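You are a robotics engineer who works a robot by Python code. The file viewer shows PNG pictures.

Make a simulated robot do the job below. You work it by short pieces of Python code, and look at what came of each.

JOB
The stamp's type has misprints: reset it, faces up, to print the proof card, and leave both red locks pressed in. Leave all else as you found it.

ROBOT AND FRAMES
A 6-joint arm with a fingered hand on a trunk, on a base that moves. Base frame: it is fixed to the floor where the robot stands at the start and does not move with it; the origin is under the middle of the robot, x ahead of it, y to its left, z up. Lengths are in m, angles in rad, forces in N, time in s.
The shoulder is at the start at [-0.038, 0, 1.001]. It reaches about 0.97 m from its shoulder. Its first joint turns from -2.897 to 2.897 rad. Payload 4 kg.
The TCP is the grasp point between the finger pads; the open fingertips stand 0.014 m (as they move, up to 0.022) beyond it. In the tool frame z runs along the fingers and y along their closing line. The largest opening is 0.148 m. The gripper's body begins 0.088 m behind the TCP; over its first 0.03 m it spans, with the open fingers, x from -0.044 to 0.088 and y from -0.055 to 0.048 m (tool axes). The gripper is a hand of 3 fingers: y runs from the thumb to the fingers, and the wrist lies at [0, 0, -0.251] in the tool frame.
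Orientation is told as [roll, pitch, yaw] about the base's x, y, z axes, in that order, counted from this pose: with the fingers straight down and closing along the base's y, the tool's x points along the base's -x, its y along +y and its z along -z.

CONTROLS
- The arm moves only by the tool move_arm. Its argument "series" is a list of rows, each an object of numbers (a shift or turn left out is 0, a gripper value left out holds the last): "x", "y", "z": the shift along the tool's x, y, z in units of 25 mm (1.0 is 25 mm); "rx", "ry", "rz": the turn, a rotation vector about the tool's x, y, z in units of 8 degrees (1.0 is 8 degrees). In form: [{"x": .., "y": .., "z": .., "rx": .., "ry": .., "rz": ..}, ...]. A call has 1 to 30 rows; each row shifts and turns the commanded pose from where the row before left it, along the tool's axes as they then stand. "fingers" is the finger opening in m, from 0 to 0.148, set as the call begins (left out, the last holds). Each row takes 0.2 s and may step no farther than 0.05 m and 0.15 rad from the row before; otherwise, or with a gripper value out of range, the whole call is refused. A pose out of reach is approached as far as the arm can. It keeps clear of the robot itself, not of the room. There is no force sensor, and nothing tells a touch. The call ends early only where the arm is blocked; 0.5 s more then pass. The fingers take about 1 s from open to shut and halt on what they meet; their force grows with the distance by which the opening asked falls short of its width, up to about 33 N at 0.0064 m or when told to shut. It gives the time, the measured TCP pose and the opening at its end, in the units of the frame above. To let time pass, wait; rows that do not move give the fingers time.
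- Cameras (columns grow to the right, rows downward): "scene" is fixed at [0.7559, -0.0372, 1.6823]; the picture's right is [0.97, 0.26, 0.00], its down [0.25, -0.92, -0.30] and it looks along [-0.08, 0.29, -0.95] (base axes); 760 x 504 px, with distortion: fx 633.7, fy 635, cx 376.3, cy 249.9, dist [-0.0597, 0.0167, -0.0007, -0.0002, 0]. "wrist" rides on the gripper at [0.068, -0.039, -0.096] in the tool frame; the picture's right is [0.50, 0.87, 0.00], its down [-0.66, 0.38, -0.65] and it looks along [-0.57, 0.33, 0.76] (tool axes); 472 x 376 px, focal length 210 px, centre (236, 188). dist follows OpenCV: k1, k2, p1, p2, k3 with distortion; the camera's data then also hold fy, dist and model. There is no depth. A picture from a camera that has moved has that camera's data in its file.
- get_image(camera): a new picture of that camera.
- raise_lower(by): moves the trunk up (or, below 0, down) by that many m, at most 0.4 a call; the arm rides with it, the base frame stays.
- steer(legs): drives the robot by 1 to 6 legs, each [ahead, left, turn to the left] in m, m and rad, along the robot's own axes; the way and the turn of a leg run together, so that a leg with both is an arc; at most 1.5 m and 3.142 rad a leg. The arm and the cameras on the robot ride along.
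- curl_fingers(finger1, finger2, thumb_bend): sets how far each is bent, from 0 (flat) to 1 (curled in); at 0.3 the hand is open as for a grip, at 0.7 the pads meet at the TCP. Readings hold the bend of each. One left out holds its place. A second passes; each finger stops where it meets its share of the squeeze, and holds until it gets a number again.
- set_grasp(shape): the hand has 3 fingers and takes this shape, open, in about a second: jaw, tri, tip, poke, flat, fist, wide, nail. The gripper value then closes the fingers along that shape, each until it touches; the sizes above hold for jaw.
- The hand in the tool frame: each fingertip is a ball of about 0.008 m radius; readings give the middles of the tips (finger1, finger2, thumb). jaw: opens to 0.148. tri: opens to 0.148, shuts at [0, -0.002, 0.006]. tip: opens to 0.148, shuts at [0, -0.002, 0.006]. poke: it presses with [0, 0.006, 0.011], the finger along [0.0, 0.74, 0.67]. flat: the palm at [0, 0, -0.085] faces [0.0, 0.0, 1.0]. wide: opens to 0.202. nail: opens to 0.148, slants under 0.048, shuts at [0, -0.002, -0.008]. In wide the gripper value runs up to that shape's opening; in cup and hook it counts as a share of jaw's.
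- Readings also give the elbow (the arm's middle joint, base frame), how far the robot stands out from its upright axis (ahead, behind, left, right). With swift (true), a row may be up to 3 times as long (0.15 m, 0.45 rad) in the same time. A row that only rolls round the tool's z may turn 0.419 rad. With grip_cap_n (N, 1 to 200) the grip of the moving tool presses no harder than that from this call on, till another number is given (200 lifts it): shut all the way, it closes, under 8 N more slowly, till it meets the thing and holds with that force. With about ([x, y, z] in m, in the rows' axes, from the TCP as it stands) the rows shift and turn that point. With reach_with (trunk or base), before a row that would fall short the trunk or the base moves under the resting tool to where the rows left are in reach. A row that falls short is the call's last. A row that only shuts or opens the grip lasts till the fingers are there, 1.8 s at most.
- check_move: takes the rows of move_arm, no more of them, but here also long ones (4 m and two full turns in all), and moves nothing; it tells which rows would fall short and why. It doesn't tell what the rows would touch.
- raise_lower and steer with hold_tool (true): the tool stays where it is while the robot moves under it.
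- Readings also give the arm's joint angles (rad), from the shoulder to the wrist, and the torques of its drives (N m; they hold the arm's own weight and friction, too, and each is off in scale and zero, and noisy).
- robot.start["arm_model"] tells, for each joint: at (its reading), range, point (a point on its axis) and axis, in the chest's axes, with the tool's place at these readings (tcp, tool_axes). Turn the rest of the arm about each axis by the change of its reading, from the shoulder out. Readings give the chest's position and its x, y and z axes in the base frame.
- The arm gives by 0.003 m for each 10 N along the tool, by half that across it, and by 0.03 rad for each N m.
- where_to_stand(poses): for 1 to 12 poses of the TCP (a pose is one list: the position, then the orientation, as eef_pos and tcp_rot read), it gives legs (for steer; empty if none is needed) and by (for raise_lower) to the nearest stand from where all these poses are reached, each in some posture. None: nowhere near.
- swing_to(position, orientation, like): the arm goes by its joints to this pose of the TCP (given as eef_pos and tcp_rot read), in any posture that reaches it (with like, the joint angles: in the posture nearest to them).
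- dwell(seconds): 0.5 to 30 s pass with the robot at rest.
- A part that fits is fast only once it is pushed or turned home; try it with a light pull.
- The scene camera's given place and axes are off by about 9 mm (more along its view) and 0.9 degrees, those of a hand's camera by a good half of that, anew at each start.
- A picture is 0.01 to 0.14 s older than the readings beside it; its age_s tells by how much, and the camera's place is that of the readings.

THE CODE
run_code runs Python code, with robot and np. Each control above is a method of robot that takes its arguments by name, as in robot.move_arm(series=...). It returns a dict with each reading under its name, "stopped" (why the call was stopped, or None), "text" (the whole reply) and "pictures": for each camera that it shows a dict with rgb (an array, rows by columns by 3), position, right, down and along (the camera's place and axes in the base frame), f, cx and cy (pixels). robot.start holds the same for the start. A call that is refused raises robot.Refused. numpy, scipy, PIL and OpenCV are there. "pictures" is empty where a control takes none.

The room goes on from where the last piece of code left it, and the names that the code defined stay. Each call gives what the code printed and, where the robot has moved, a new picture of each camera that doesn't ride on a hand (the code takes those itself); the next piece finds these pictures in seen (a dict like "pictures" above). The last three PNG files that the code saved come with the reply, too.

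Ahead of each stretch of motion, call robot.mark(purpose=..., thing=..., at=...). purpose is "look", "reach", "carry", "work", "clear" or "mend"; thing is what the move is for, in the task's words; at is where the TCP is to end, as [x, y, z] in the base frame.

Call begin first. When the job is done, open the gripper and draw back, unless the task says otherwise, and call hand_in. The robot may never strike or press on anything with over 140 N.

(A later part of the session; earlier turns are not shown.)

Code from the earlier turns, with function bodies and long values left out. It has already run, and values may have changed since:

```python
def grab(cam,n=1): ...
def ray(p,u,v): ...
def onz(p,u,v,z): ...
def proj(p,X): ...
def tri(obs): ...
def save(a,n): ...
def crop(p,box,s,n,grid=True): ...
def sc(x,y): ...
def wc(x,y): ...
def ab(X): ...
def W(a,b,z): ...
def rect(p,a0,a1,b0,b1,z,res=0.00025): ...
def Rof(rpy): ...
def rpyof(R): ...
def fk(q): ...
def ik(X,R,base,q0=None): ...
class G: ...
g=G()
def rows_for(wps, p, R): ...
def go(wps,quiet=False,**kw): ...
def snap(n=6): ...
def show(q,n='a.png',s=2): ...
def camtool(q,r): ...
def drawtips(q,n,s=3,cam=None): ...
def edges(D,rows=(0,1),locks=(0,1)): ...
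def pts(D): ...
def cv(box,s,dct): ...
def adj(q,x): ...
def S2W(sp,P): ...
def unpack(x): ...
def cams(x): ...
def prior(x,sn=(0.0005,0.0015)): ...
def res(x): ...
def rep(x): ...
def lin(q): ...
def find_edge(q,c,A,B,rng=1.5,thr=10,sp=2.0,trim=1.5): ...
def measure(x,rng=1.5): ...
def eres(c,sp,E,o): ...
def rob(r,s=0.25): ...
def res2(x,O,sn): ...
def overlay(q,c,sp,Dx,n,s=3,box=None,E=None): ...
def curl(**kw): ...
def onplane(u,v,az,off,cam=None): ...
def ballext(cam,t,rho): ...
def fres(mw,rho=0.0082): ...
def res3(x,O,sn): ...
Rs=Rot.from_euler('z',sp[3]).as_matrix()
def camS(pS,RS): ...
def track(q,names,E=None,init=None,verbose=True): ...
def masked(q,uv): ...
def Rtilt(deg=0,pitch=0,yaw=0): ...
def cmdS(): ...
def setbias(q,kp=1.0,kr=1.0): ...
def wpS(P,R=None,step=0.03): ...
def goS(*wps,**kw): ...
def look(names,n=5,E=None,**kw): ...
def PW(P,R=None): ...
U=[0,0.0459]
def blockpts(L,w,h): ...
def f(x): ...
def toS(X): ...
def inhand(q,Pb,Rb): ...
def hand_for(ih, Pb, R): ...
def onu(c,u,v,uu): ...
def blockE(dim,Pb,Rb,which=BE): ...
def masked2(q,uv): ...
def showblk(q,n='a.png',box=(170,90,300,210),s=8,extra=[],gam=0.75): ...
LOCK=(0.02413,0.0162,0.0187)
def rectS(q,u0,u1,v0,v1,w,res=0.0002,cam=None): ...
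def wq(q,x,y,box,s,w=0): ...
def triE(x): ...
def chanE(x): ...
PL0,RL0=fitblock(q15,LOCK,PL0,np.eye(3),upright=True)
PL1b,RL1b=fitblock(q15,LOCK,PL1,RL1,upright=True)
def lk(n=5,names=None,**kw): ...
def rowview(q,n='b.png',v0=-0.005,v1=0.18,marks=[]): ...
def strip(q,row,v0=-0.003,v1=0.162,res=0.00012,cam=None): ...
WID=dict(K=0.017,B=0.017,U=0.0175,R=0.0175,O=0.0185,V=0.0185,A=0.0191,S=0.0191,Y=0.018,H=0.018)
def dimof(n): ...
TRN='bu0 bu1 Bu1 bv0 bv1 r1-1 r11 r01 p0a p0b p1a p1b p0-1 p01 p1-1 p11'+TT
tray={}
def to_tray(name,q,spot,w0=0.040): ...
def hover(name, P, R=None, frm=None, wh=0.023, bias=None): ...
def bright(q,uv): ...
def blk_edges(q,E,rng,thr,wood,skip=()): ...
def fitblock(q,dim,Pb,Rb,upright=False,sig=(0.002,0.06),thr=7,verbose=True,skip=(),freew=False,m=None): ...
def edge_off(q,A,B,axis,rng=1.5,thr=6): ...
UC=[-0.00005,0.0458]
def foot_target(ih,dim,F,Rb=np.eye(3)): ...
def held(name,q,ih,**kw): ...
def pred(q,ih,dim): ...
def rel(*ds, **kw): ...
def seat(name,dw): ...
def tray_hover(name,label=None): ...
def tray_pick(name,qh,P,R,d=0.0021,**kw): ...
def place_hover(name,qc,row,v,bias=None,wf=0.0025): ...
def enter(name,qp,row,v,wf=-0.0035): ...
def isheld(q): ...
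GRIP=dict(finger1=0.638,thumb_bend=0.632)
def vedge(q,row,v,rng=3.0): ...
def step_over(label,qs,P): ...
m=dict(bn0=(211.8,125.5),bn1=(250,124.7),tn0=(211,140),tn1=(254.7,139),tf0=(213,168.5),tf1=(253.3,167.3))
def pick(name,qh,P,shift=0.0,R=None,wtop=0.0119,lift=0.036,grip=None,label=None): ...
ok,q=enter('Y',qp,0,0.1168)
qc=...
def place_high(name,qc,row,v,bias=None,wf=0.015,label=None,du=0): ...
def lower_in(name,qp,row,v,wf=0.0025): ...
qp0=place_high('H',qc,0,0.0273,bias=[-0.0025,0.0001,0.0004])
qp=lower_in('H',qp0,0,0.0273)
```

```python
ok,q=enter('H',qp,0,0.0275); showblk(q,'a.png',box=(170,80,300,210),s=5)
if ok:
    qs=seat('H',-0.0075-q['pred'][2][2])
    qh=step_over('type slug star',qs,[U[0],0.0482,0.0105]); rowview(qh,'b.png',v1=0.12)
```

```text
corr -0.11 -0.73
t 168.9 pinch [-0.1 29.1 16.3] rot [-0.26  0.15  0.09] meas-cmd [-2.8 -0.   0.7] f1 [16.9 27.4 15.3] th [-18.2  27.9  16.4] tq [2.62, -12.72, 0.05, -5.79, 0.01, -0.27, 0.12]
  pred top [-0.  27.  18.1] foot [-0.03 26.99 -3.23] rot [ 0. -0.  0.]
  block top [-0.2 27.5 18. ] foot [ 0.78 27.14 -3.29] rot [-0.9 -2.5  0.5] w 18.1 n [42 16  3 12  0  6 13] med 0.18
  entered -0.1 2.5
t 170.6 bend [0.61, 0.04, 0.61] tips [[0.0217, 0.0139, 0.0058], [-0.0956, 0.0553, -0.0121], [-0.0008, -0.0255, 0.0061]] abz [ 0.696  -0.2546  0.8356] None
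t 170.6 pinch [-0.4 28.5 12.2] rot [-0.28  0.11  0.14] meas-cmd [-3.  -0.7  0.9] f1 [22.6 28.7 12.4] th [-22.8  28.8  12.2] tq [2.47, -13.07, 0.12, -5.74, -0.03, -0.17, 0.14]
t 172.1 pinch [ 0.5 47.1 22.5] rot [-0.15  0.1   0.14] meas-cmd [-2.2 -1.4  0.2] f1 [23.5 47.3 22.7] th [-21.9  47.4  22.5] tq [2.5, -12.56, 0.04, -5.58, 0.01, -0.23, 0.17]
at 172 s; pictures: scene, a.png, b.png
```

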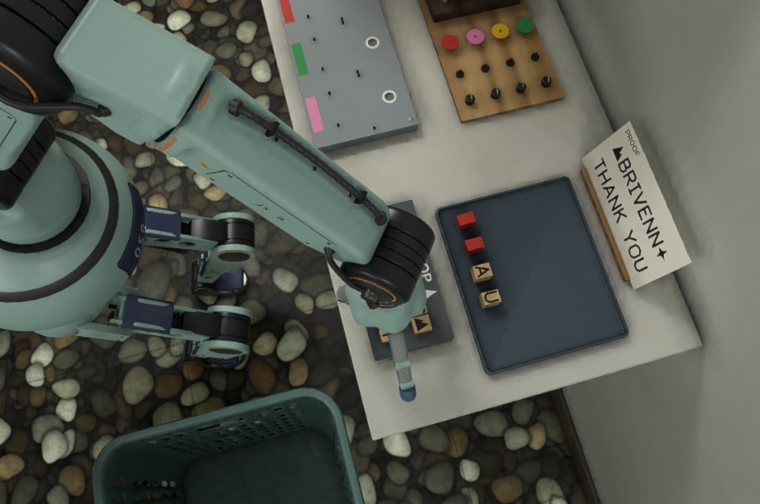

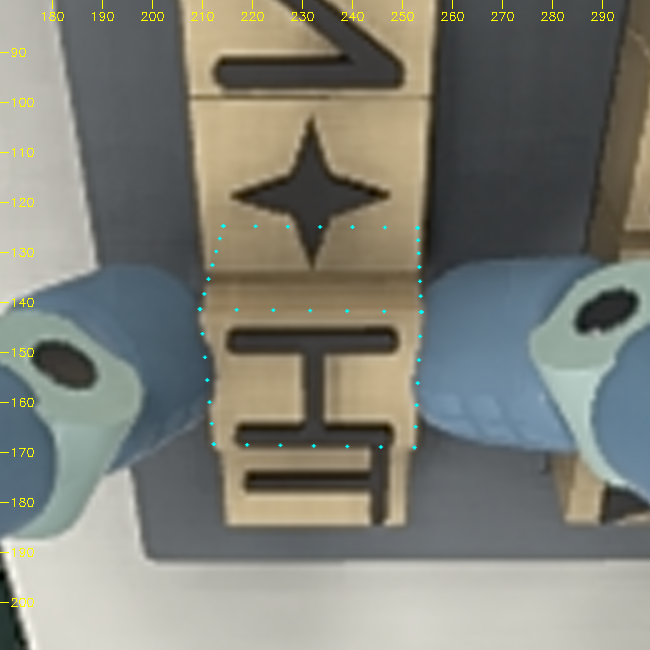

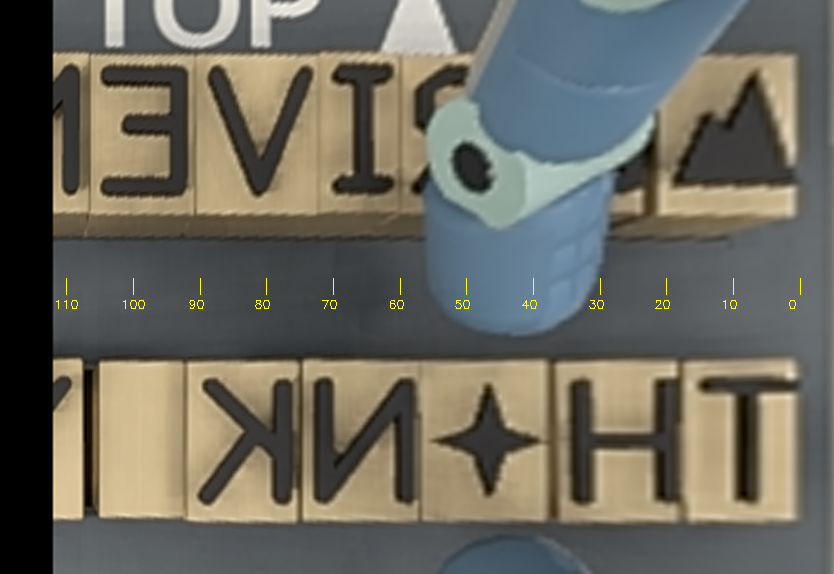

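```python
qb,qc=pick('S',qh,[U[0]-0.0001,0.0482,0.0104],0.0035,label='type slug star')
showblk(qc,'a.png',box=(170,60,300,210),s=7)
```

```text
t 173.2 pinch [ 0.4 47.5 10.8] rot [ 0.27 -0.01 -0.33] meas-cmd [-2.  -1.6  0.9] f1 [21.1 47.5 10.7] th [-22.   48.   10.7] tq [2.39, -12.85, 0.22, -5.35, 0.04, -0.35, 0.13]
t 174.4 bend [0.63, 0.04, 0.62] tips [[0.0183, 0.0106, 0.0061], [-0.0956, 0.0553, -0.0121], [-0.0001, -0.0202, 0.0045]] abz [ 0.6974 -0.235   0.835 ] None
t 174.4 pinch [ 0.2 47.5 10.8] rot [ 0.26  0.08 -0.31] meas-cmd [-2.2 -1.5  0.8] f1 [18.6 46.3 10.6] th [-17.3  45.9  12.3] tq [2.21, -12.57, 0.26, -6.14, 0.09, -0.56, 0.17]
t 176.4 pinch [ 0.4 52.8 37. ] rot [ 0.22 -0.05 -0.39] meas-cmd [-1.9 -0.7  1.4] f1 [19.5 50.2 37.8] th [-17.   51.2  38.5] tq [2.37, -12.02, 0.26, -5.73, -0.05, -0.12, 0.17]
  block top [ 1.7 49.8 38. ] foot [ 0.57 49.5  16.72] rot [-1.   2.9 -3.4] w 19.2 n [41 12 34 15 36 14 14] med 0.12
  held [41 12 34 15 36 14 14]
at 176 s; pictures: scene, a.png
```

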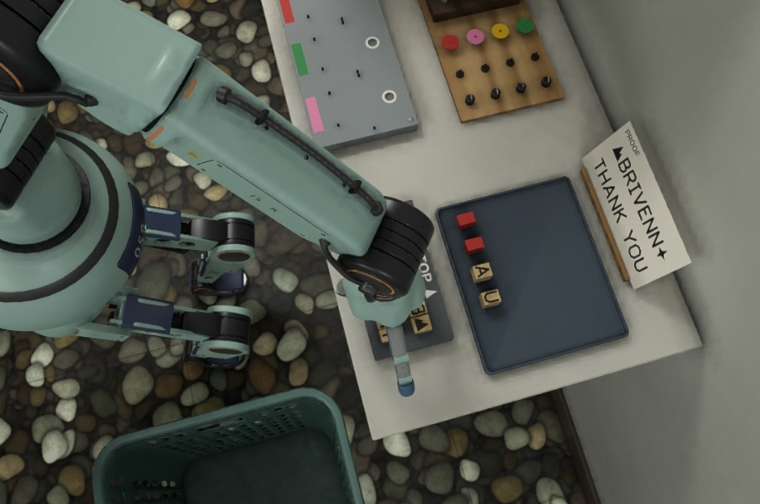

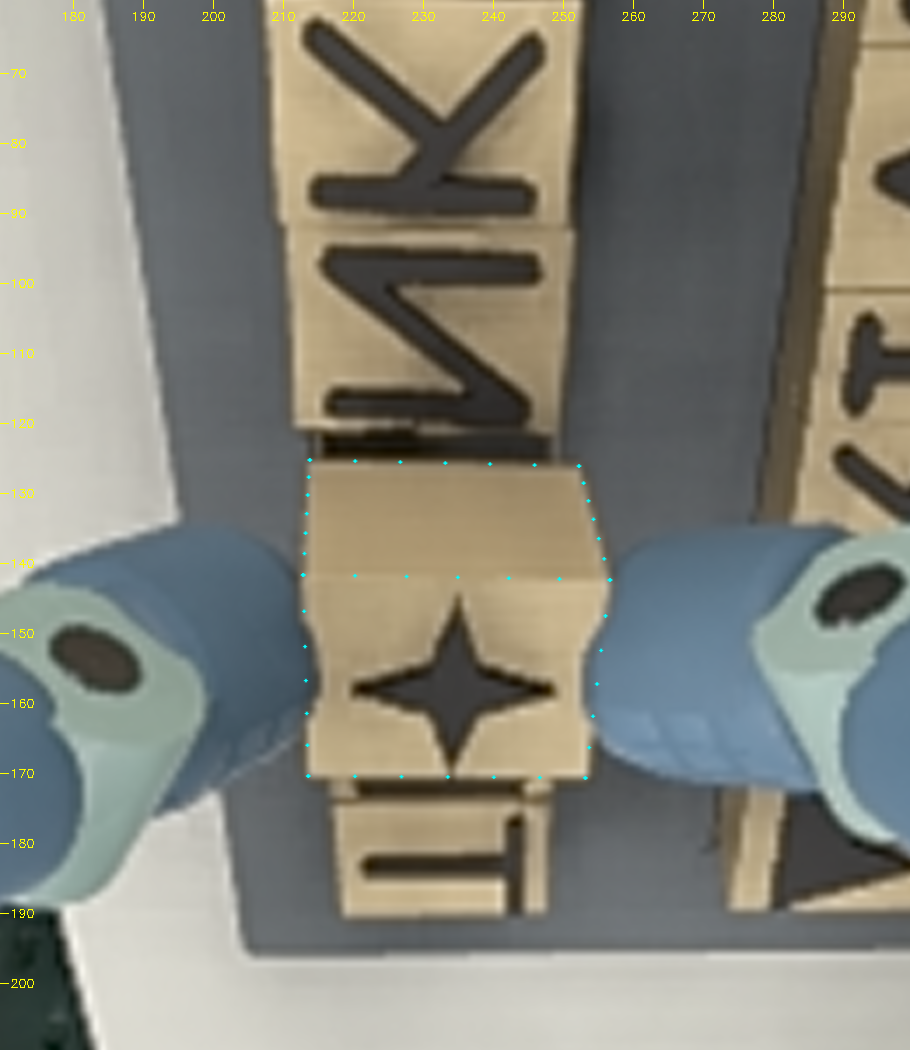

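```python
print('N start',onz(qc['cam'],232,121,0.0119))
def place_hover(name,qc,row,v,bias=None,wf=0.0025,label=None):
    dim=qc['blk'][0]; ih=inhand(qc,*qc['blk'][1:]); g.ih=ih
    T,Rh=foot_target(ih,dim,[UC[row],v,wf]); P0=qc['P']
    robot.mark(purpose='carry',thing=label or 'type slug '+name,at=PW(T-[0,0,0.010],Rh))
    if bias is not None: g.bp=np.array(bias)
    dirn=(T-P0)*[1,1,0]; L=np.linalg.norm(dirn); dirn/=L; H=T[2]-wf
    a=P0+dirn*min(0.008,L/4); a[2]=H+0.019; b=T-dirn*min(0.012,L/4); b[2]=H+0.021; c=T.copy(); c[2]=H+0.0175; d=T.copy(); d[2]=H+0.012
    goS((a,qc['RS'],0.02),(b,Rh,0.03),(c,Rh,0.02),(d,Rh,0.003),(T,Rh,0.005))
    q=lk(8); q['pred']=pred(q,ih,dim); held(name,q,ih,skip=('bn0bn1',)); return q
qp=place_hover('S',qc,1,0.1552,bias=[-0.0023,-0.0004,0.0006],label='type slug star'); showblk(qp,'a.png',box=(170,80,300,210),s=6)
held('S',qp,g.ih)
ok,q=enter('S',qp,1,0.1548); showblk(q,'b.png',box=(170,80,300,210),s=6); held('S',q,g.ih); qe=q
```

```text
N start [0.00040377 0.06011157 0.0119    ]
t 178.7 pinch [ 43.9 157.4  22.6] rot [ 1.41 -3.01  2.69] meas-cmd [-2.9 -1.1  0.4] f1 [ 63.1 155.8  24.4] th [ 26.5 154.9  23.1] tq [1.84, -12.36, 0.19, -5.41, -0.01, -0.32, 0.14]
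  pred top [ 45.2 154.5  23.6] foot [ 45.26 154.52   2.28] rot [ 0.2 -0.1 -0.3]
  block top [ 45.3 154.5  23.5] foot [ 45.25 154.35   2.24] rot [-0.4  0.1 -0.4] w 19.2 n [41 12 34 14  0 14 14] med 0.11
  block top [ 45.3 154.5  23.5] foot [ 45.23 154.42   2.24] rot [-0.2  0.1 -0.5] w 19.2 n [41 12 34 14 36 14 14] med 0.08
  corr 0.53 0.17
t 179.8 pinch [ 44.3 158.1  16.8] rot [ 1.4  -3.05  2.7 ] meas-cmd [-3.  -0.6  0.3] f1 [ 63.5 156.5  18.5] th [ 26.9 155.6  17.3] tq [1.74, -12.03, 0.14, -5.45, -0.03, -0.3, 0.18]
  pred top [ 45.6 155.2  17.7] foot [ 45.68 155.25  -3.57] rot [ 0.2 -0.1 -0.3]
  block top [ 45.7 155.2  17.9] foot [ 45.72 154.89  -3.4 ] rot [-0.7 -0.2 -0.5] w 19.2 n [41 13 34 15  0 14 14] med 0.13
  entered 0.2 0.2
  block top [ 45.7 155.1  17.8] foot [ 45.68 155.15  -3.47] rot [ 0.  -0.  -0.5] w 19.3 n [41 13 34 14 36 14 14] med 0.12
at 180 s; pictures: scene, a.png, b.png
```

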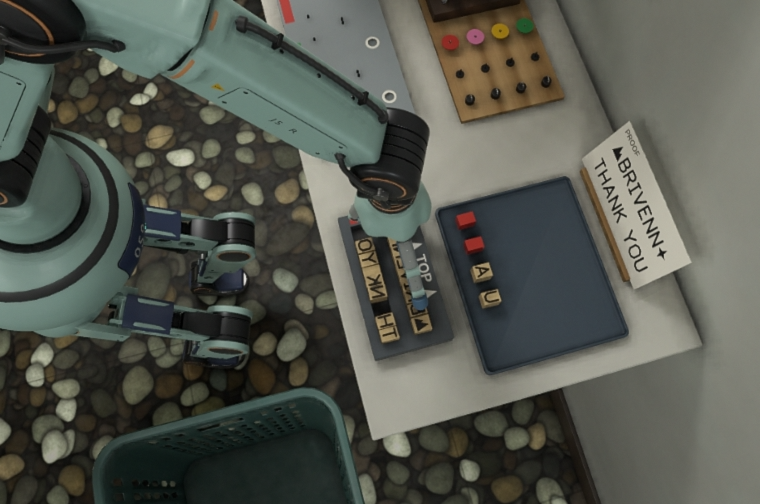

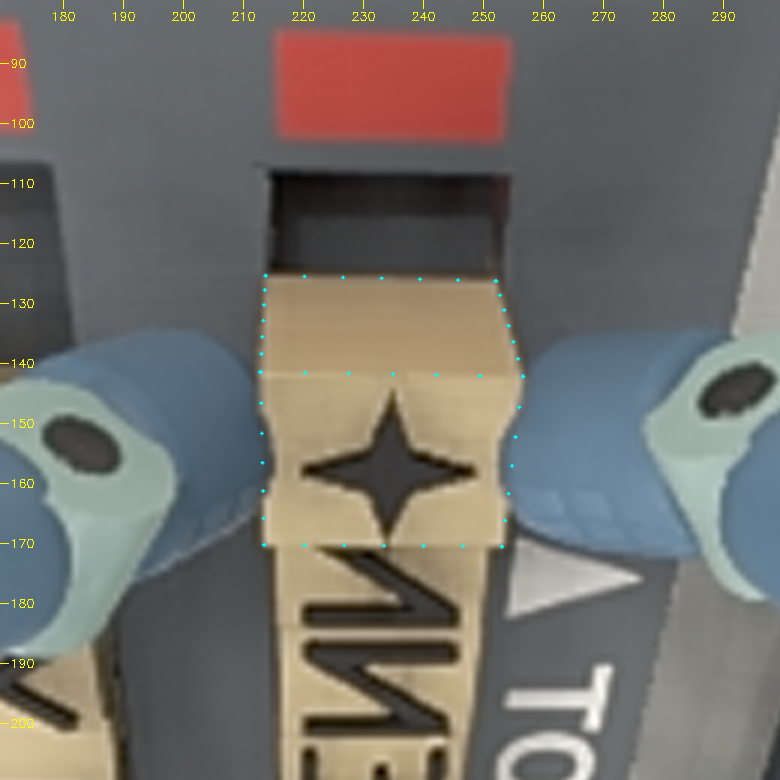

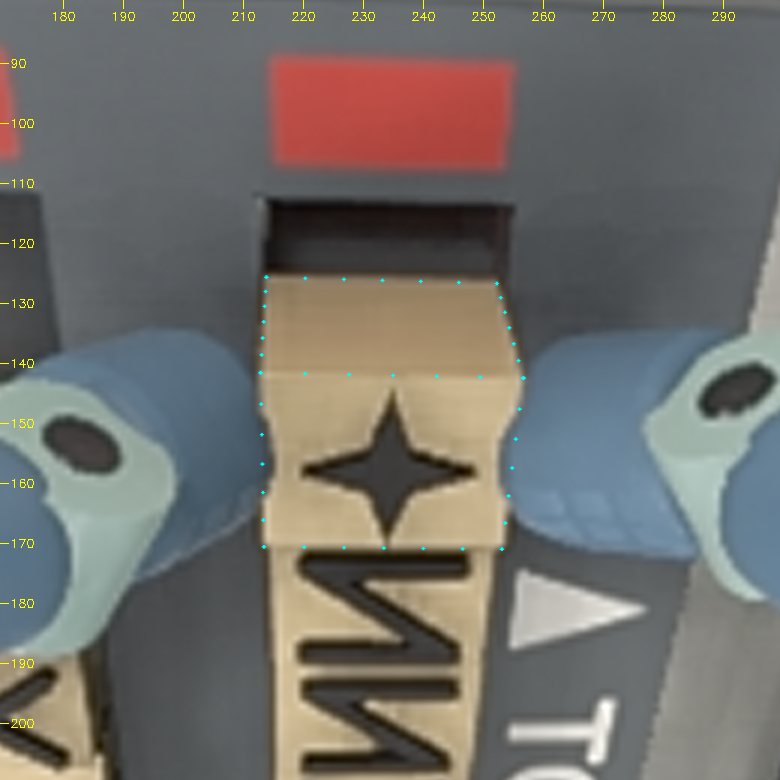

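```python
robot.mark(purpose='work',thing='upper row of type',at=[round(float(v),4) for v in g.p+Rs@np.array([0,-0.0089,-0.0048])])
rel(([0,-0.0012,-0.0048],0.003),([0,-0.0077,0],0.0016))
q=lk(8); q['pred']=pred(q,g.ih,dimof('S')); held('S',q,g.ih); showblk(q,'a.png',box=(170,80,300,230),s=6); rowview(q,'b.png')
```

```text
t 181.5 pinch [ 43.9 148.8  11.8] rot [ 1.39 -3.05  2.71] meas-cmd [-3.4 -1.   0.1] f1 [ 63.  147.2  13.5] th [ 26.4 146.2  12.3] tq [2.53, -11.87, 0.0, -5.45, -0.12, -0.09, 0.14]
  pred top [ 45.2 145.9  12.7] foot [ 45.23 145.92  -8.57] rot [ 0.2 -0.1 -0.3]
  block top [ 45.3 146.2  13.2] foot [ 45.69 146.59  -8.09] rot [ 1.1 -1.2 -0.4] w 19.3 n [42 11 31 13 36 15 15] med 0.12
at 182 s; pictures: scene, a.png, b.png
```

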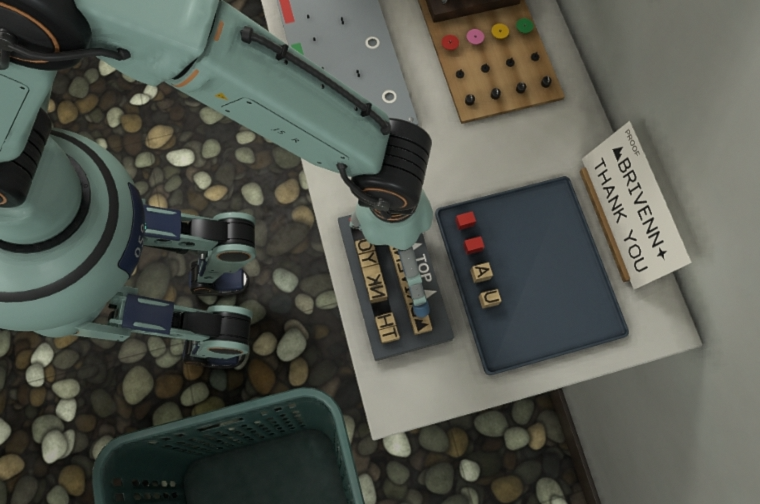

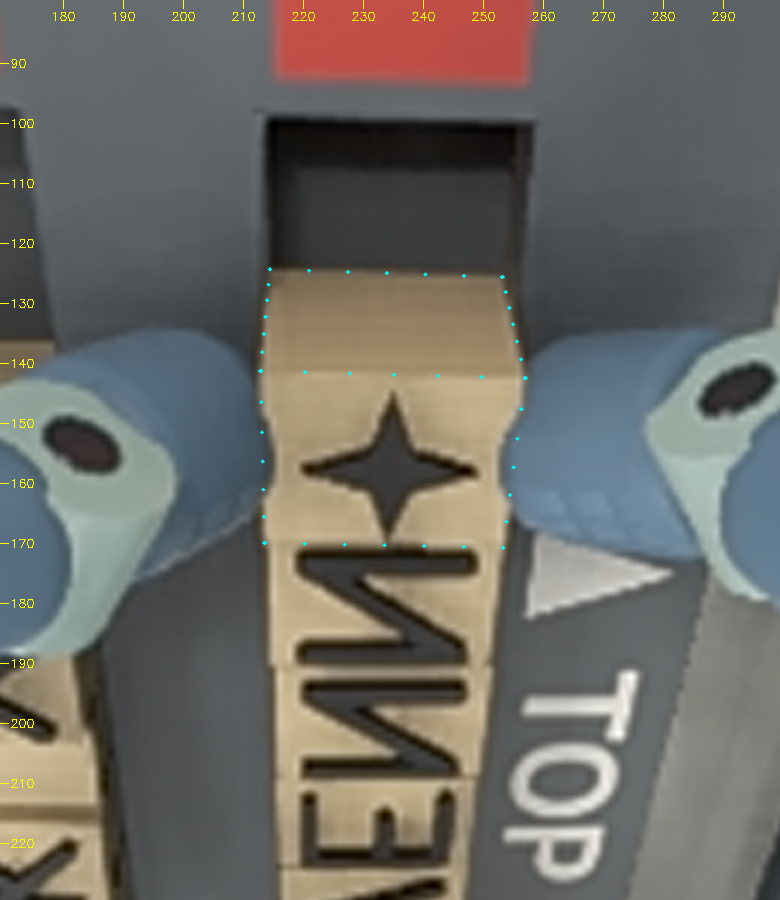

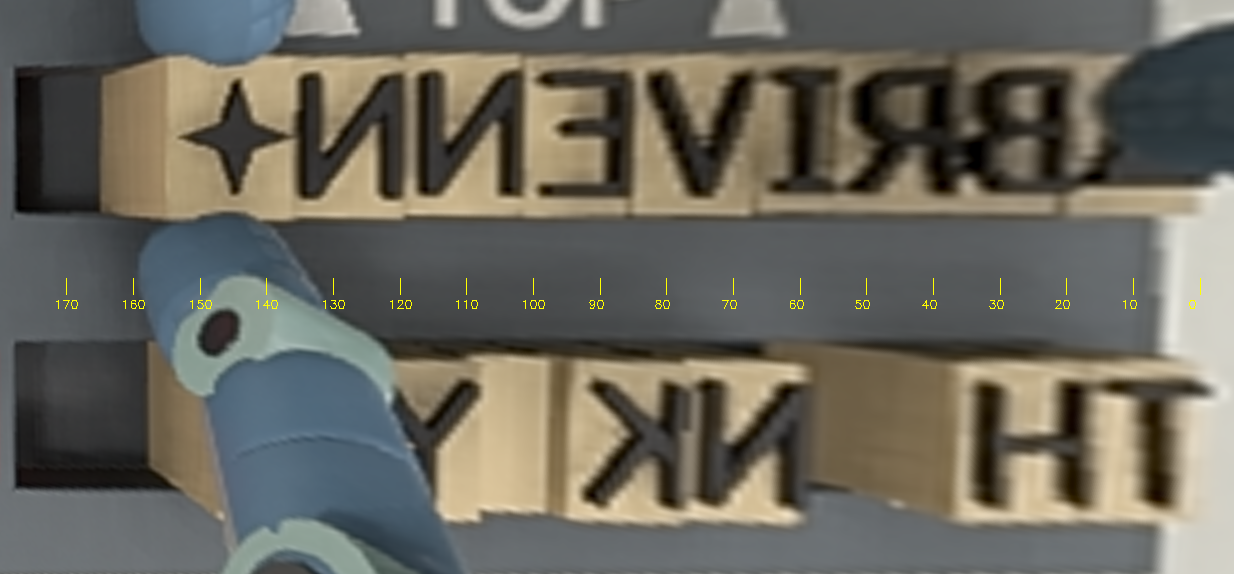

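```python
qs=seat('star',0); fitblock(qs,dimof('S'),np.array([0.0458,0.1472,0.0119]),np.eye(3),sig=(0.002,0.02)); rowview(qs,'a.png')
BT=np.array([-0.0024,-0.0001,-0.0002])
qh,P,R=tray_hover('A')
qb,qc=tray_pick('A',qh,P,R); showblk(qc,'b.png',s=6)
if qc['ok']:
    qp=place_hover('A',qc,0,0.0484,bias=[-0.0026,-0.0007,0.0006]); showblk(qp,'c.png',box=(170,80,300,210),s=6)
```

```text
t 182.6 bend [0.61, 0.04, 0.61] tips [[0.0202, 0.0127, 0.0058], [-0.0956, 0.0553, -0.0121], [0.0006, -0.025, 0.006]] abz [ 0.7399 -0.1342  0.8361] None
t 182.6 pinch [ 43.6 148.7  11.7] rot [ 1.37 -3.01  2.72] meas-cmd [-3.7 -1.1  0.1] f1 [ 64.7 149.2  13. ] th [ 22.3 149.1  10.6] tq [1.87, -12.11, 0.11, -5.58, 0.03, -0.19, 0.14]
  block top [ 46.1 146.9  10.2] foot [ 46.26 146.65 -11.06] rot [-0.6 -0.5  0.7] w 18.8 n [41 26 28 26 36 13 13] med 0.11
t 185.0 pinch [148.3  61.1  19.3] rot [ 0.2  -0.37 -0.39] meas-cmd [-2.9  0.6  0.4] f1 [169.5  60.4  19.6] th [127.   62.6  19.2] tq [2.17, -15.77, 0.21, -6.51, 0.0, -0.19, 0.14]
  block top [148.7  60.4   8.1] foot [148.7   60.39 -13.2 ] rot [-0.   0.  -0.5] w 19.1 n [39 25 24 25 34 12 12] med 0.1
t 187.3 bend [0.63, 0.04, 0.62] tips [[0.017, 0.0107, 0.0064], [-0.0956, 0.0553, -0.0121], [0.0, -0.0214, 0.0058]] abz [ 0.8438 -0.2229  0.8297] None
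t 187.3 pinch [147.5  60.7   6.5] rot [ 0.1   0.08 -0.5 ] meas-cmd [-4.   0.5  0.9] f1 [165.3  58.2   6.1] th [129.   59.8   6.7] tq [2.28, -16.23, 0.29, -6.05, -0.04, -0.23, 0.14]
t 188.7 pinch [148.9  59.5  30.9] rot [ 0.04 -0.01 -0.46] meas-cmd [-2.6 -0.7  0.3] f1 [166.7  57.   30.5] th [130.4  58.6  31.1] tq [2.21, -16.34, 0.35, -6.54, 0.01, -0.12, 0.14]
  block top [149.1  58.1  33. ] foot [148.68  57.59  11.71] rot [-1.3  1.  -2.1] w 19.2 n [36 14 26 13 37 14 14] med 0.09
  held [36 14 26 13 37 14 14]
t 191.3 pinch [-0.2 49.8 22.2] rot [ 1.29 -0.74  1.61] meas-cmd [-2.6 -0.7  1.1] f1 [17.6 48.  22. ] th [-18.7  48.3  22.1] tq [2.4, -12.4, 0.19, -5.78, 0.02, -0.3, 0.13]
  pred top [-0.  48.4 24.3] foot [-0.14 48.34  2.97] rot [-0.1  0.3  0. ]
  block top [-0.  48.3 24.2] foot [-0.1  48.36  2.91] rot [0.1 0.3 0.2] w 19.1 n [42 15 24 16  0 13 14] med 0.09
at 191 s; pictures: scene, a.png, b.png, c.png
```

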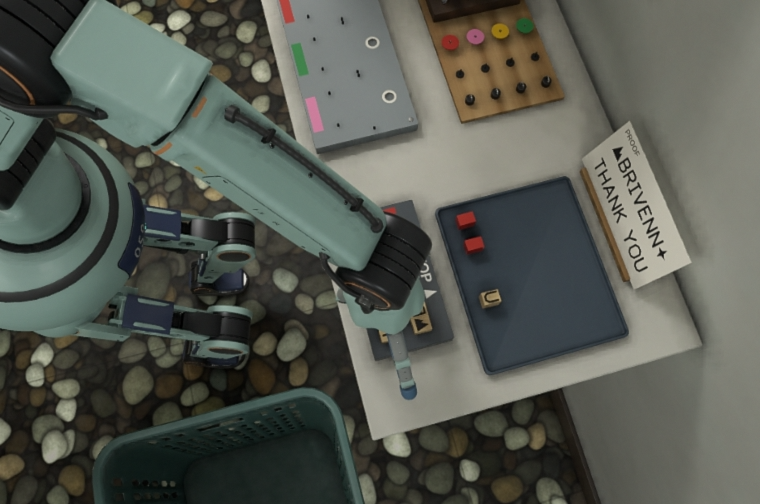

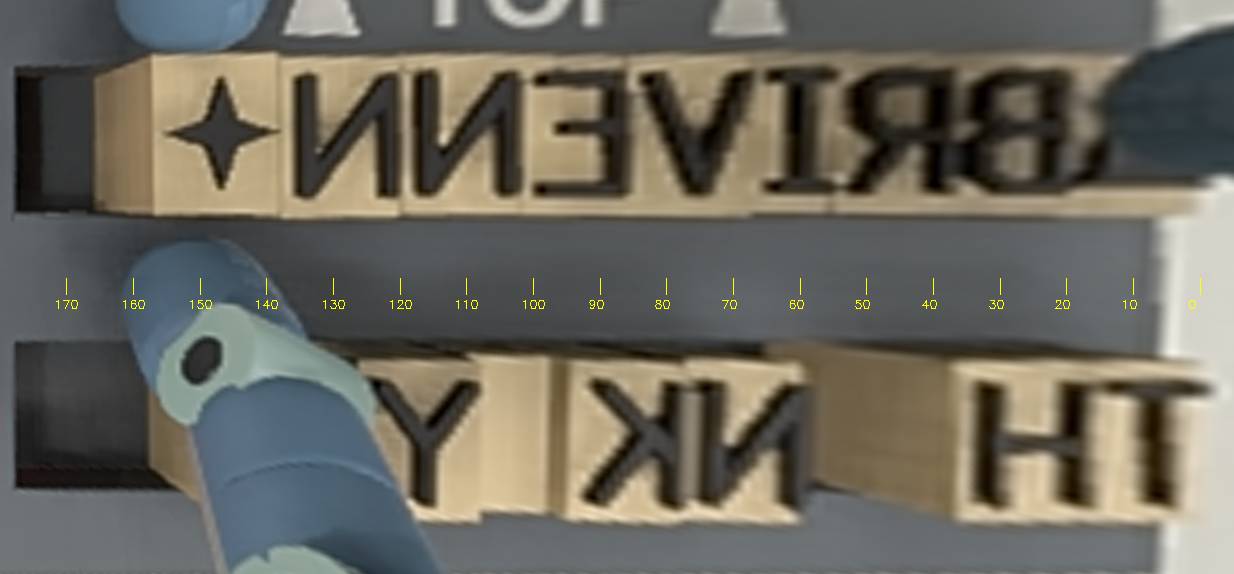

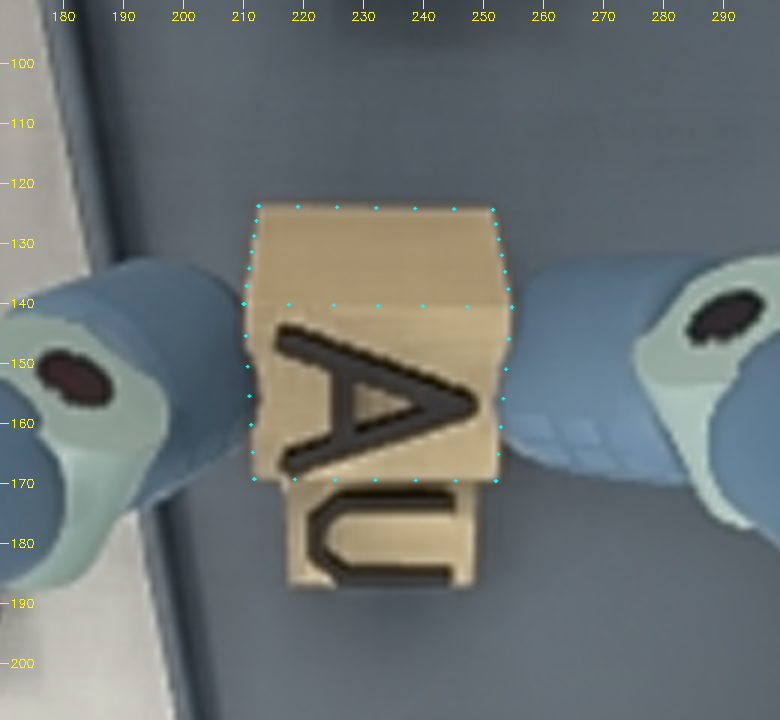

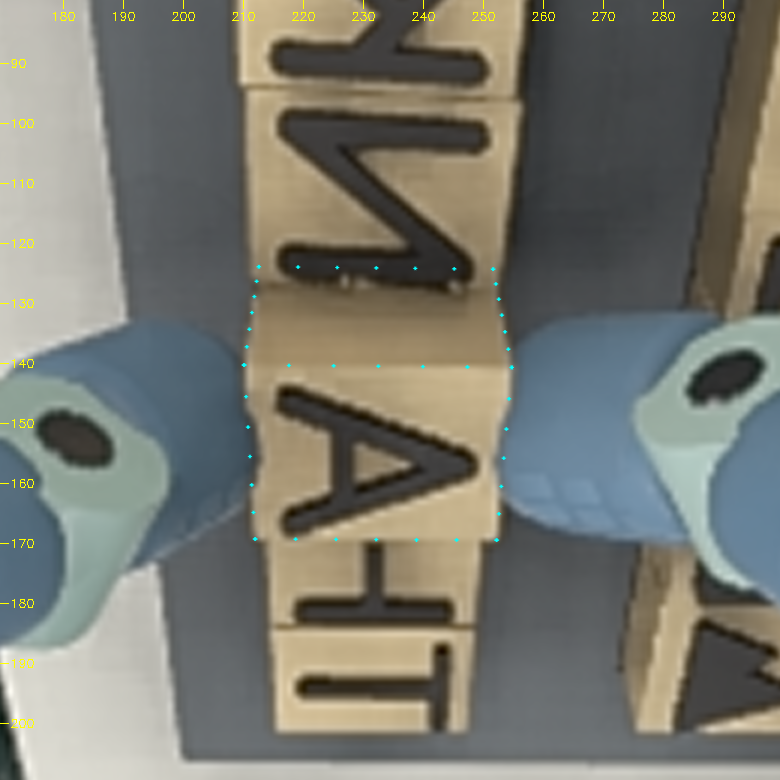

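```python
ok,q=enter('A',qp,0,0.0482)
if ok:
    qs=seat('A',-0.0075-q['pred'][2][2]); rowview(qs,'a.png',v1=0.12)
    qh,P,R=tray_hover('U')
    qb,qc=tray_pick('U',qh,P,R); showblk(qc,'b.png',s=6)
    if qc['ok']:
        qp=place_hover('U',qc,0,0.1595,bias=[-0.0026,-0.0007,0.0006]); showblk(qp,'c.png',box=(170,80,300,210),s=6); held('U',qp,g.ih)
```

```text
corr 0.06 -0.08
t 192.4 pinch [-0.6 49.9 15.3] rot [ 1.36 -0.75  1.64] meas-cmd [-3.  -0.5  0.6] f1 [17.3 48.1 15. ] th [-19.   48.4  15.2] tq [2.31, -12.74, 0.17, -5.45, -0.03, -0.25, 0.16]
  pred top [-0.3 48.5 17.3] foot [-0.45 48.49 -3.98] rot [0.  0.3 0. ]
  block top [-0.2 48.5 17.4] foot [-0.35 48.38 -3.9 ] rot [-0.2  0.3  0.3] w 19.2 n [42 14 37 15  0  9  7] med 0.07
  entered 0.1 0.3
t 194.2 bend [0.6, 0.04, 0.6] tips [[0.0228, 0.013, 0.0059], [-0.0956, 0.0553, -0.0121], [0.0, -0.0253, 0.0064]] abz [ 0.6965 -0.2328  0.8345] None
t 194.2 pinch [-0.7 49.9 11. ] rot [ 1.27 -0.83  1.59] meas-cmd [-3.1 -0.5 -0.1] f1 [22.  52.1 11.5] th [-22.5  50.3  10.3] tq [2.03, -12.59, 0.31, -5.53, 0.02, -0.21, 0.17]
t 196.5 pinch [149.6  22.9  20.1] rot [ 0.18  0.2  -1.12] meas-cmd [-2.  -0.   1.2] f1 [172.4  24.   20.1] th [127.8  24.3  19.7] tq [2.5, -17.29, 0.39, -6.09, 0.0, -0.26, 0.14]
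  block top [148.7  21.7   8.4] foot [148.7   21.73 -12.86] rot [-0.  -0.  -1.3] w 17.6 n [30 23  8 23 34 12 12] med 0.12
t 198.5 bend [0.63, 0.04, 0.62] tips [[0.0194, 0.0107, 0.0064], [-0.0956, 0.0553, -0.0121], [-0.0005, -0.0204, 0.0043]] abz [ 0.8445 -0.2622  0.8285] None
t 198.5 pinch [148.2  22.4   5.8] rot [ 0.26 -0.02 -1.62] meas-cmd [-2.3  0.4  0.6] f1 [167.3  21.7   5.4] th [130.3  21.    7.5] tq [2.41, -16.96, 0.4, -6.45, 0.01, -0.16, 0.14]
t 200.0 pinch [147.1  21.9  30.4] rot [ 0.14  0.03 -1.62] meas-cmd [-3.4 -0.2  0.5] f1 [166.1  21.1  29.9] th [129.2  21.2  30.1] tq [2.5, -17.06, 0.28, -6.16, 0.07, -0.15, 0.13]
  block top [147.8  20.   33.7] foot [147.7   19.98  12.39] rot [ 0.   0.4 -0.1] w 17.5 n [22 24  9 24 37 15 15] med 0.12
  held [23 24  9 24 37 15 15]
t 203.0 pinch [ -1. 162.  20.] rot [-0.14  0.09 -1.67] meas-cmd [-2.9 -0.1  0.1] f1 [ 18.  161.2  19.6] th [-18.9 161.3  19.7] tq [2.2, -11.01, 0.03, -5.32, 0.07, -0.28, 0.13]
  pred top [ -0.3 160.1  23.3] foot [ -0.45 159.98   2.05] rot [-0.2  0.4 -0.1]
  block top [ -0.2 160.2  23.4] foot [ -0.44 160.15   2.12] rot [-0.   0.7 -0. ] w 17.6 n [19 24  8 23  0 15 15] med 0.12
  block top [ -0.2 160.2  23.4] foot [ -0.44 160.1    2.12] rot [-0.2  0.7 -0. ] w 17.5 n [19 24  8 23 37 15 15] med 0.11
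at 203 s; pictures: scene, a.png, b.png, c.png
```

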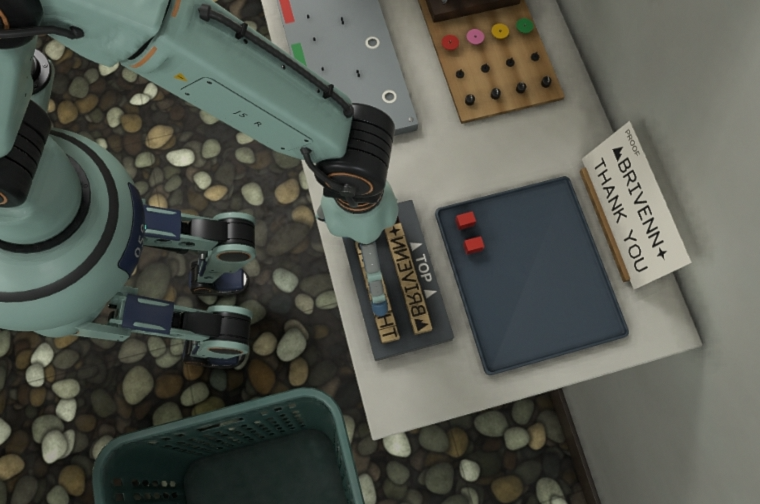

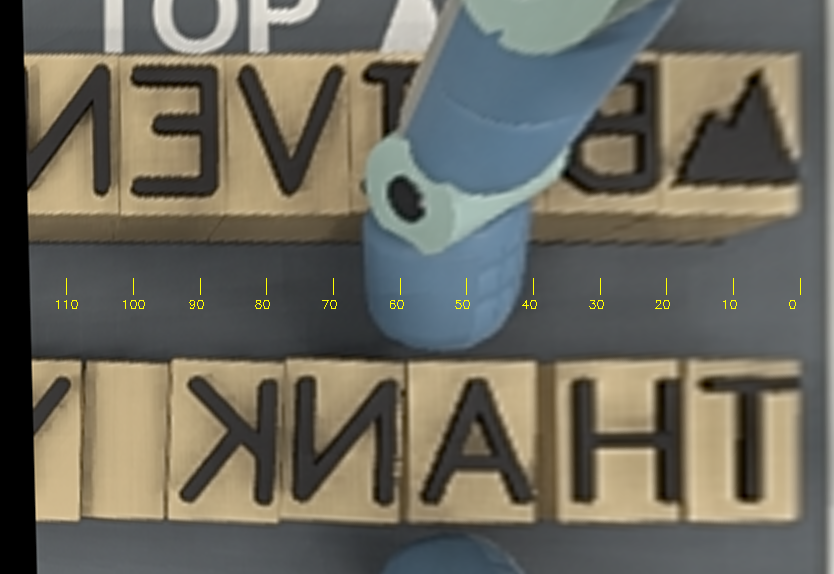

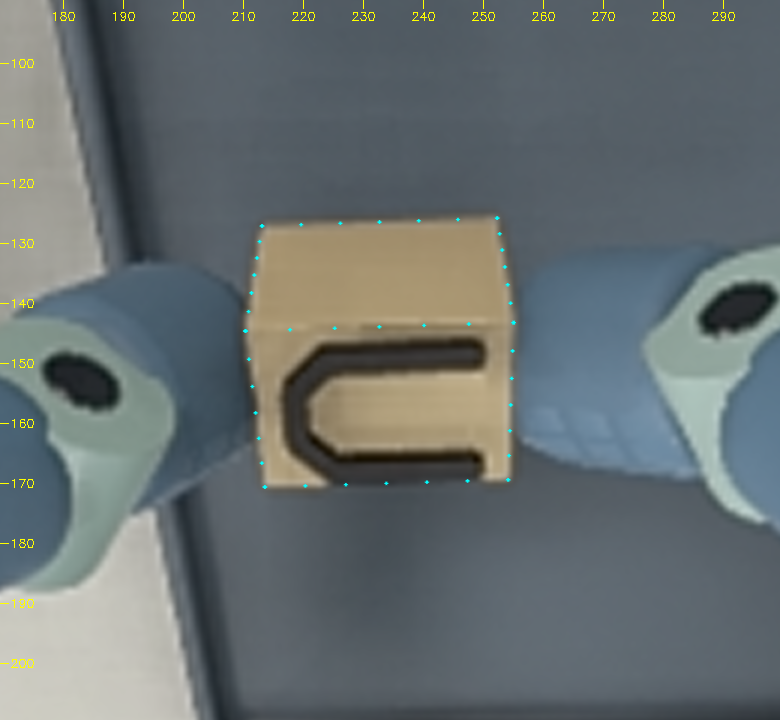

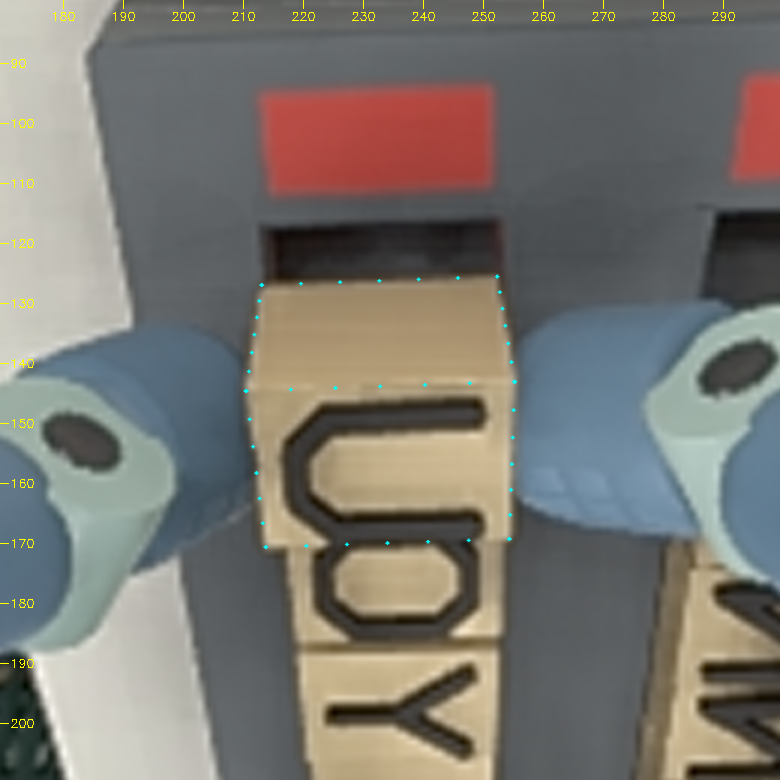

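```python
ok,q=enter('U',qp,0,0.1595); showblk(q,'c.png',box=(170,80,300,210),s=5)
if ok:
    F=q['pred'][2]; dv=0.1467-F[1]; dw=-0.007-F[2]; du=(UC[0]-F[0])*0.6
    robot.mark(purpose='work',thing='lower row of type',at=[round(float(v),4) for v in g.p+Rs@np.array([0,dv,dw])])
    rel(([du,-0.002,dw],0.003),([0,dv+0.002,0],0.0018))
    q=lk(8); q['pred']=pred(q,g.ih,dimof('U')); held('U',q,g.ih); showblk(q,'a.png',box=(170,80,300,230),s=6); rowview(q,'b.png')
```

```text
corr 0.35 -0.38
t 204.1 pinch [ -0.3 160.5  14.6] rot [-0.14  0.03 -1.66] meas-cmd [-2.5 -1.2  0.3] f1 [ 18.7 159.7  14.2] th [-18.2 159.8  14.3] tq [1.75, -10.84, 0.16, -5.12, 0.0, -0.27, 0.17]
  pred top [  0.4 158.6  18. ] foot [  0.29 158.52  -3.33] rot [-0.2  0.4 -0.1]
  block top [  0.4 159.   18.1] foot [  0.29 158.57  -3.19] rot [-1.2  0.3  0.4] w 17.6 n [35 24  9 21  0 15 15] med 0.13
  entered 0.1 0.5
t 206.0 pinch [ -0.4 149.2  10.4] rot [-0.12  0.03 -1.69] meas-cmd [-2.4 -0.8 -0.3] f1 [ 18.6 148.3  10. ] th [-18.3 148.5  10.1] tq [1.73, -11.75, 0.15, -5.38, -0.07, -0.15, 0.2]
  pred top [  0.3 147.3  13.7] foot [  0.19 147.18  -7.57] rot [-0.2  0.4 -0.2]
  block top [  0.3 147.8  13.6] foot [  0.02 147.53  -7.71] rot [-0.6  0.7  0.1] w 17.4 n [40 21  6 23 37 15 15] med 0.12
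at 206 s; pictures: scene, c.png, a.png, b.png
```

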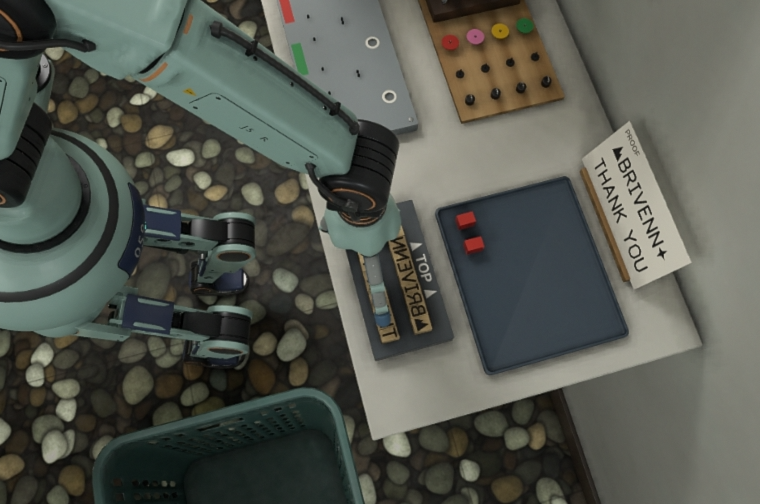

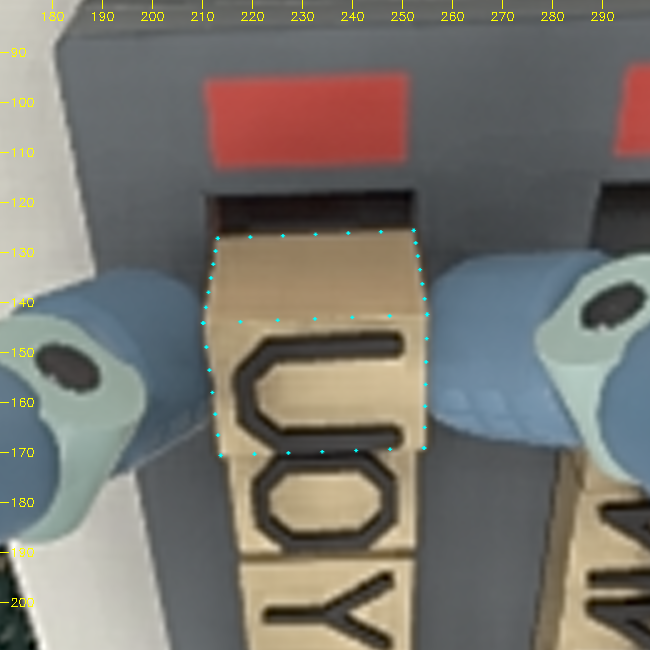

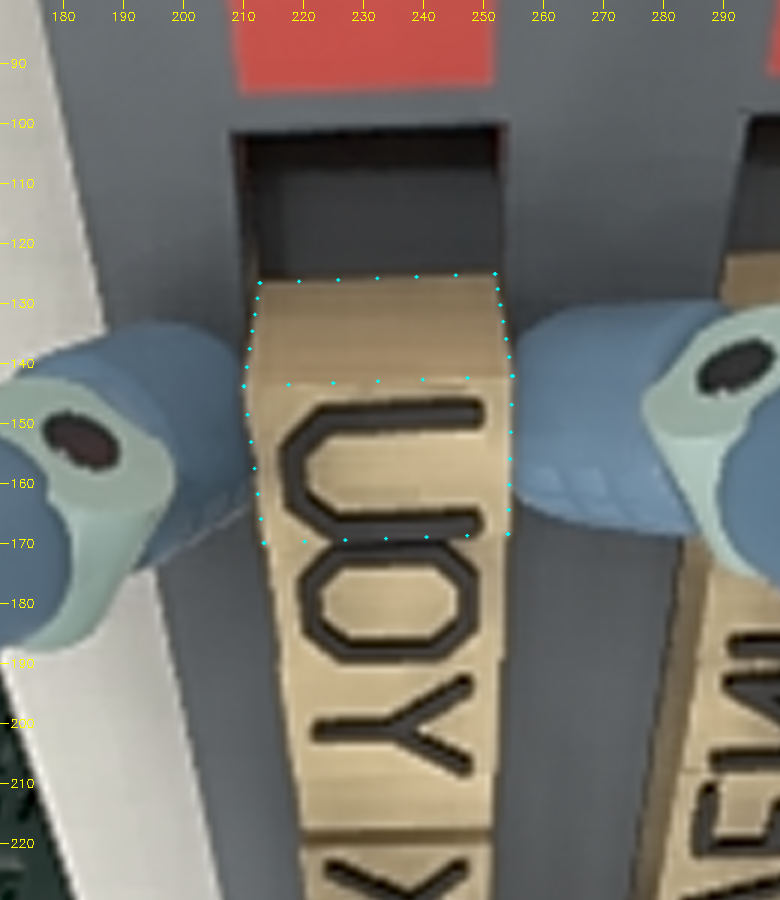

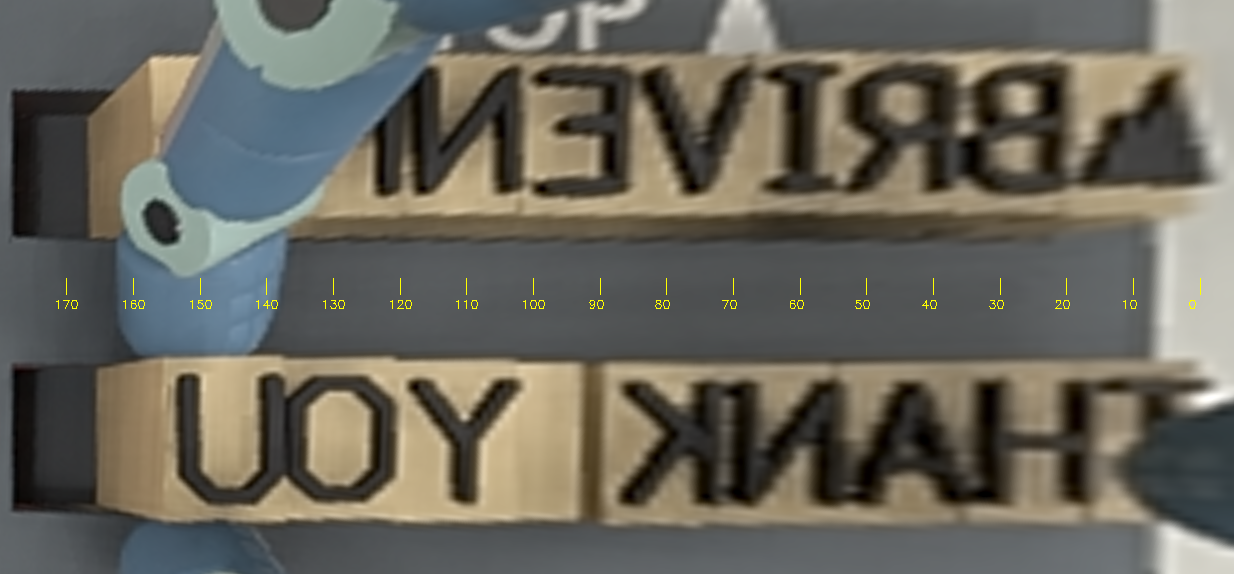

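```python
qs=seat('U',0); rowview(qs,'a.png')
print('ends',[edge_off(qs,(U[k]-0.011,0.1572,0.0119),(U[k]+0.011,0.1572,0.0119),1,rng=2) for k in (0,1)])
tray['L0']=(PL0+[-0.0005,0,0.001],RL0); tray['L1']=(PL1b+[-0.0005,0,0.001],RL1b)
qh,P,R=tray_hover('L0',label='red lock of the lower row')
showblk(qh,'b.png',box=(170,20,300,210),s=6)
```

```text
t 206.8 bend [0.61, 0.04, 0.61] tips [[0.0212, 0.0119, 0.0064], [-0.0956, 0.0553, -0.0121], [-0.0002, -0.0244, 0.0057]] abz [ 0.6955 -0.1333  0.8343] None
t 206.8 pinch [ -0.3 149.2  10.6] rot [-0.11  0.02 -1.67] meas-cmd [-2.3 -0.7 -0. ] f1 [ 20.7 149.3  10.2] th [-21.4 150.2  10.9] tq [1.88, -11.2, 0.19, -5.28, -0.04, -0.21, 0.15]
ends [(157.91, 10), (157.13, 14)]
t 209.2 pinch [149.4 103.   19.4] rot [-0.14 -0.34 -0.11] meas-cmd [-2.7  0.6  0.5] f1 [170.4 103.7  19.2] th [128.3 103.4  19.6] tq [1.87, -16.26, 0.24, -6.49, -0.03, -0.11, 0.17]
  block top [150.2 101.    7.1] foot [150.18 101.04 -11.56] rot [-0. -0.  0.] w 16.2 n [38 21 35 21 34 11 11] med 0.14
at 209 s; pictures: scene, a.png, b.png
```

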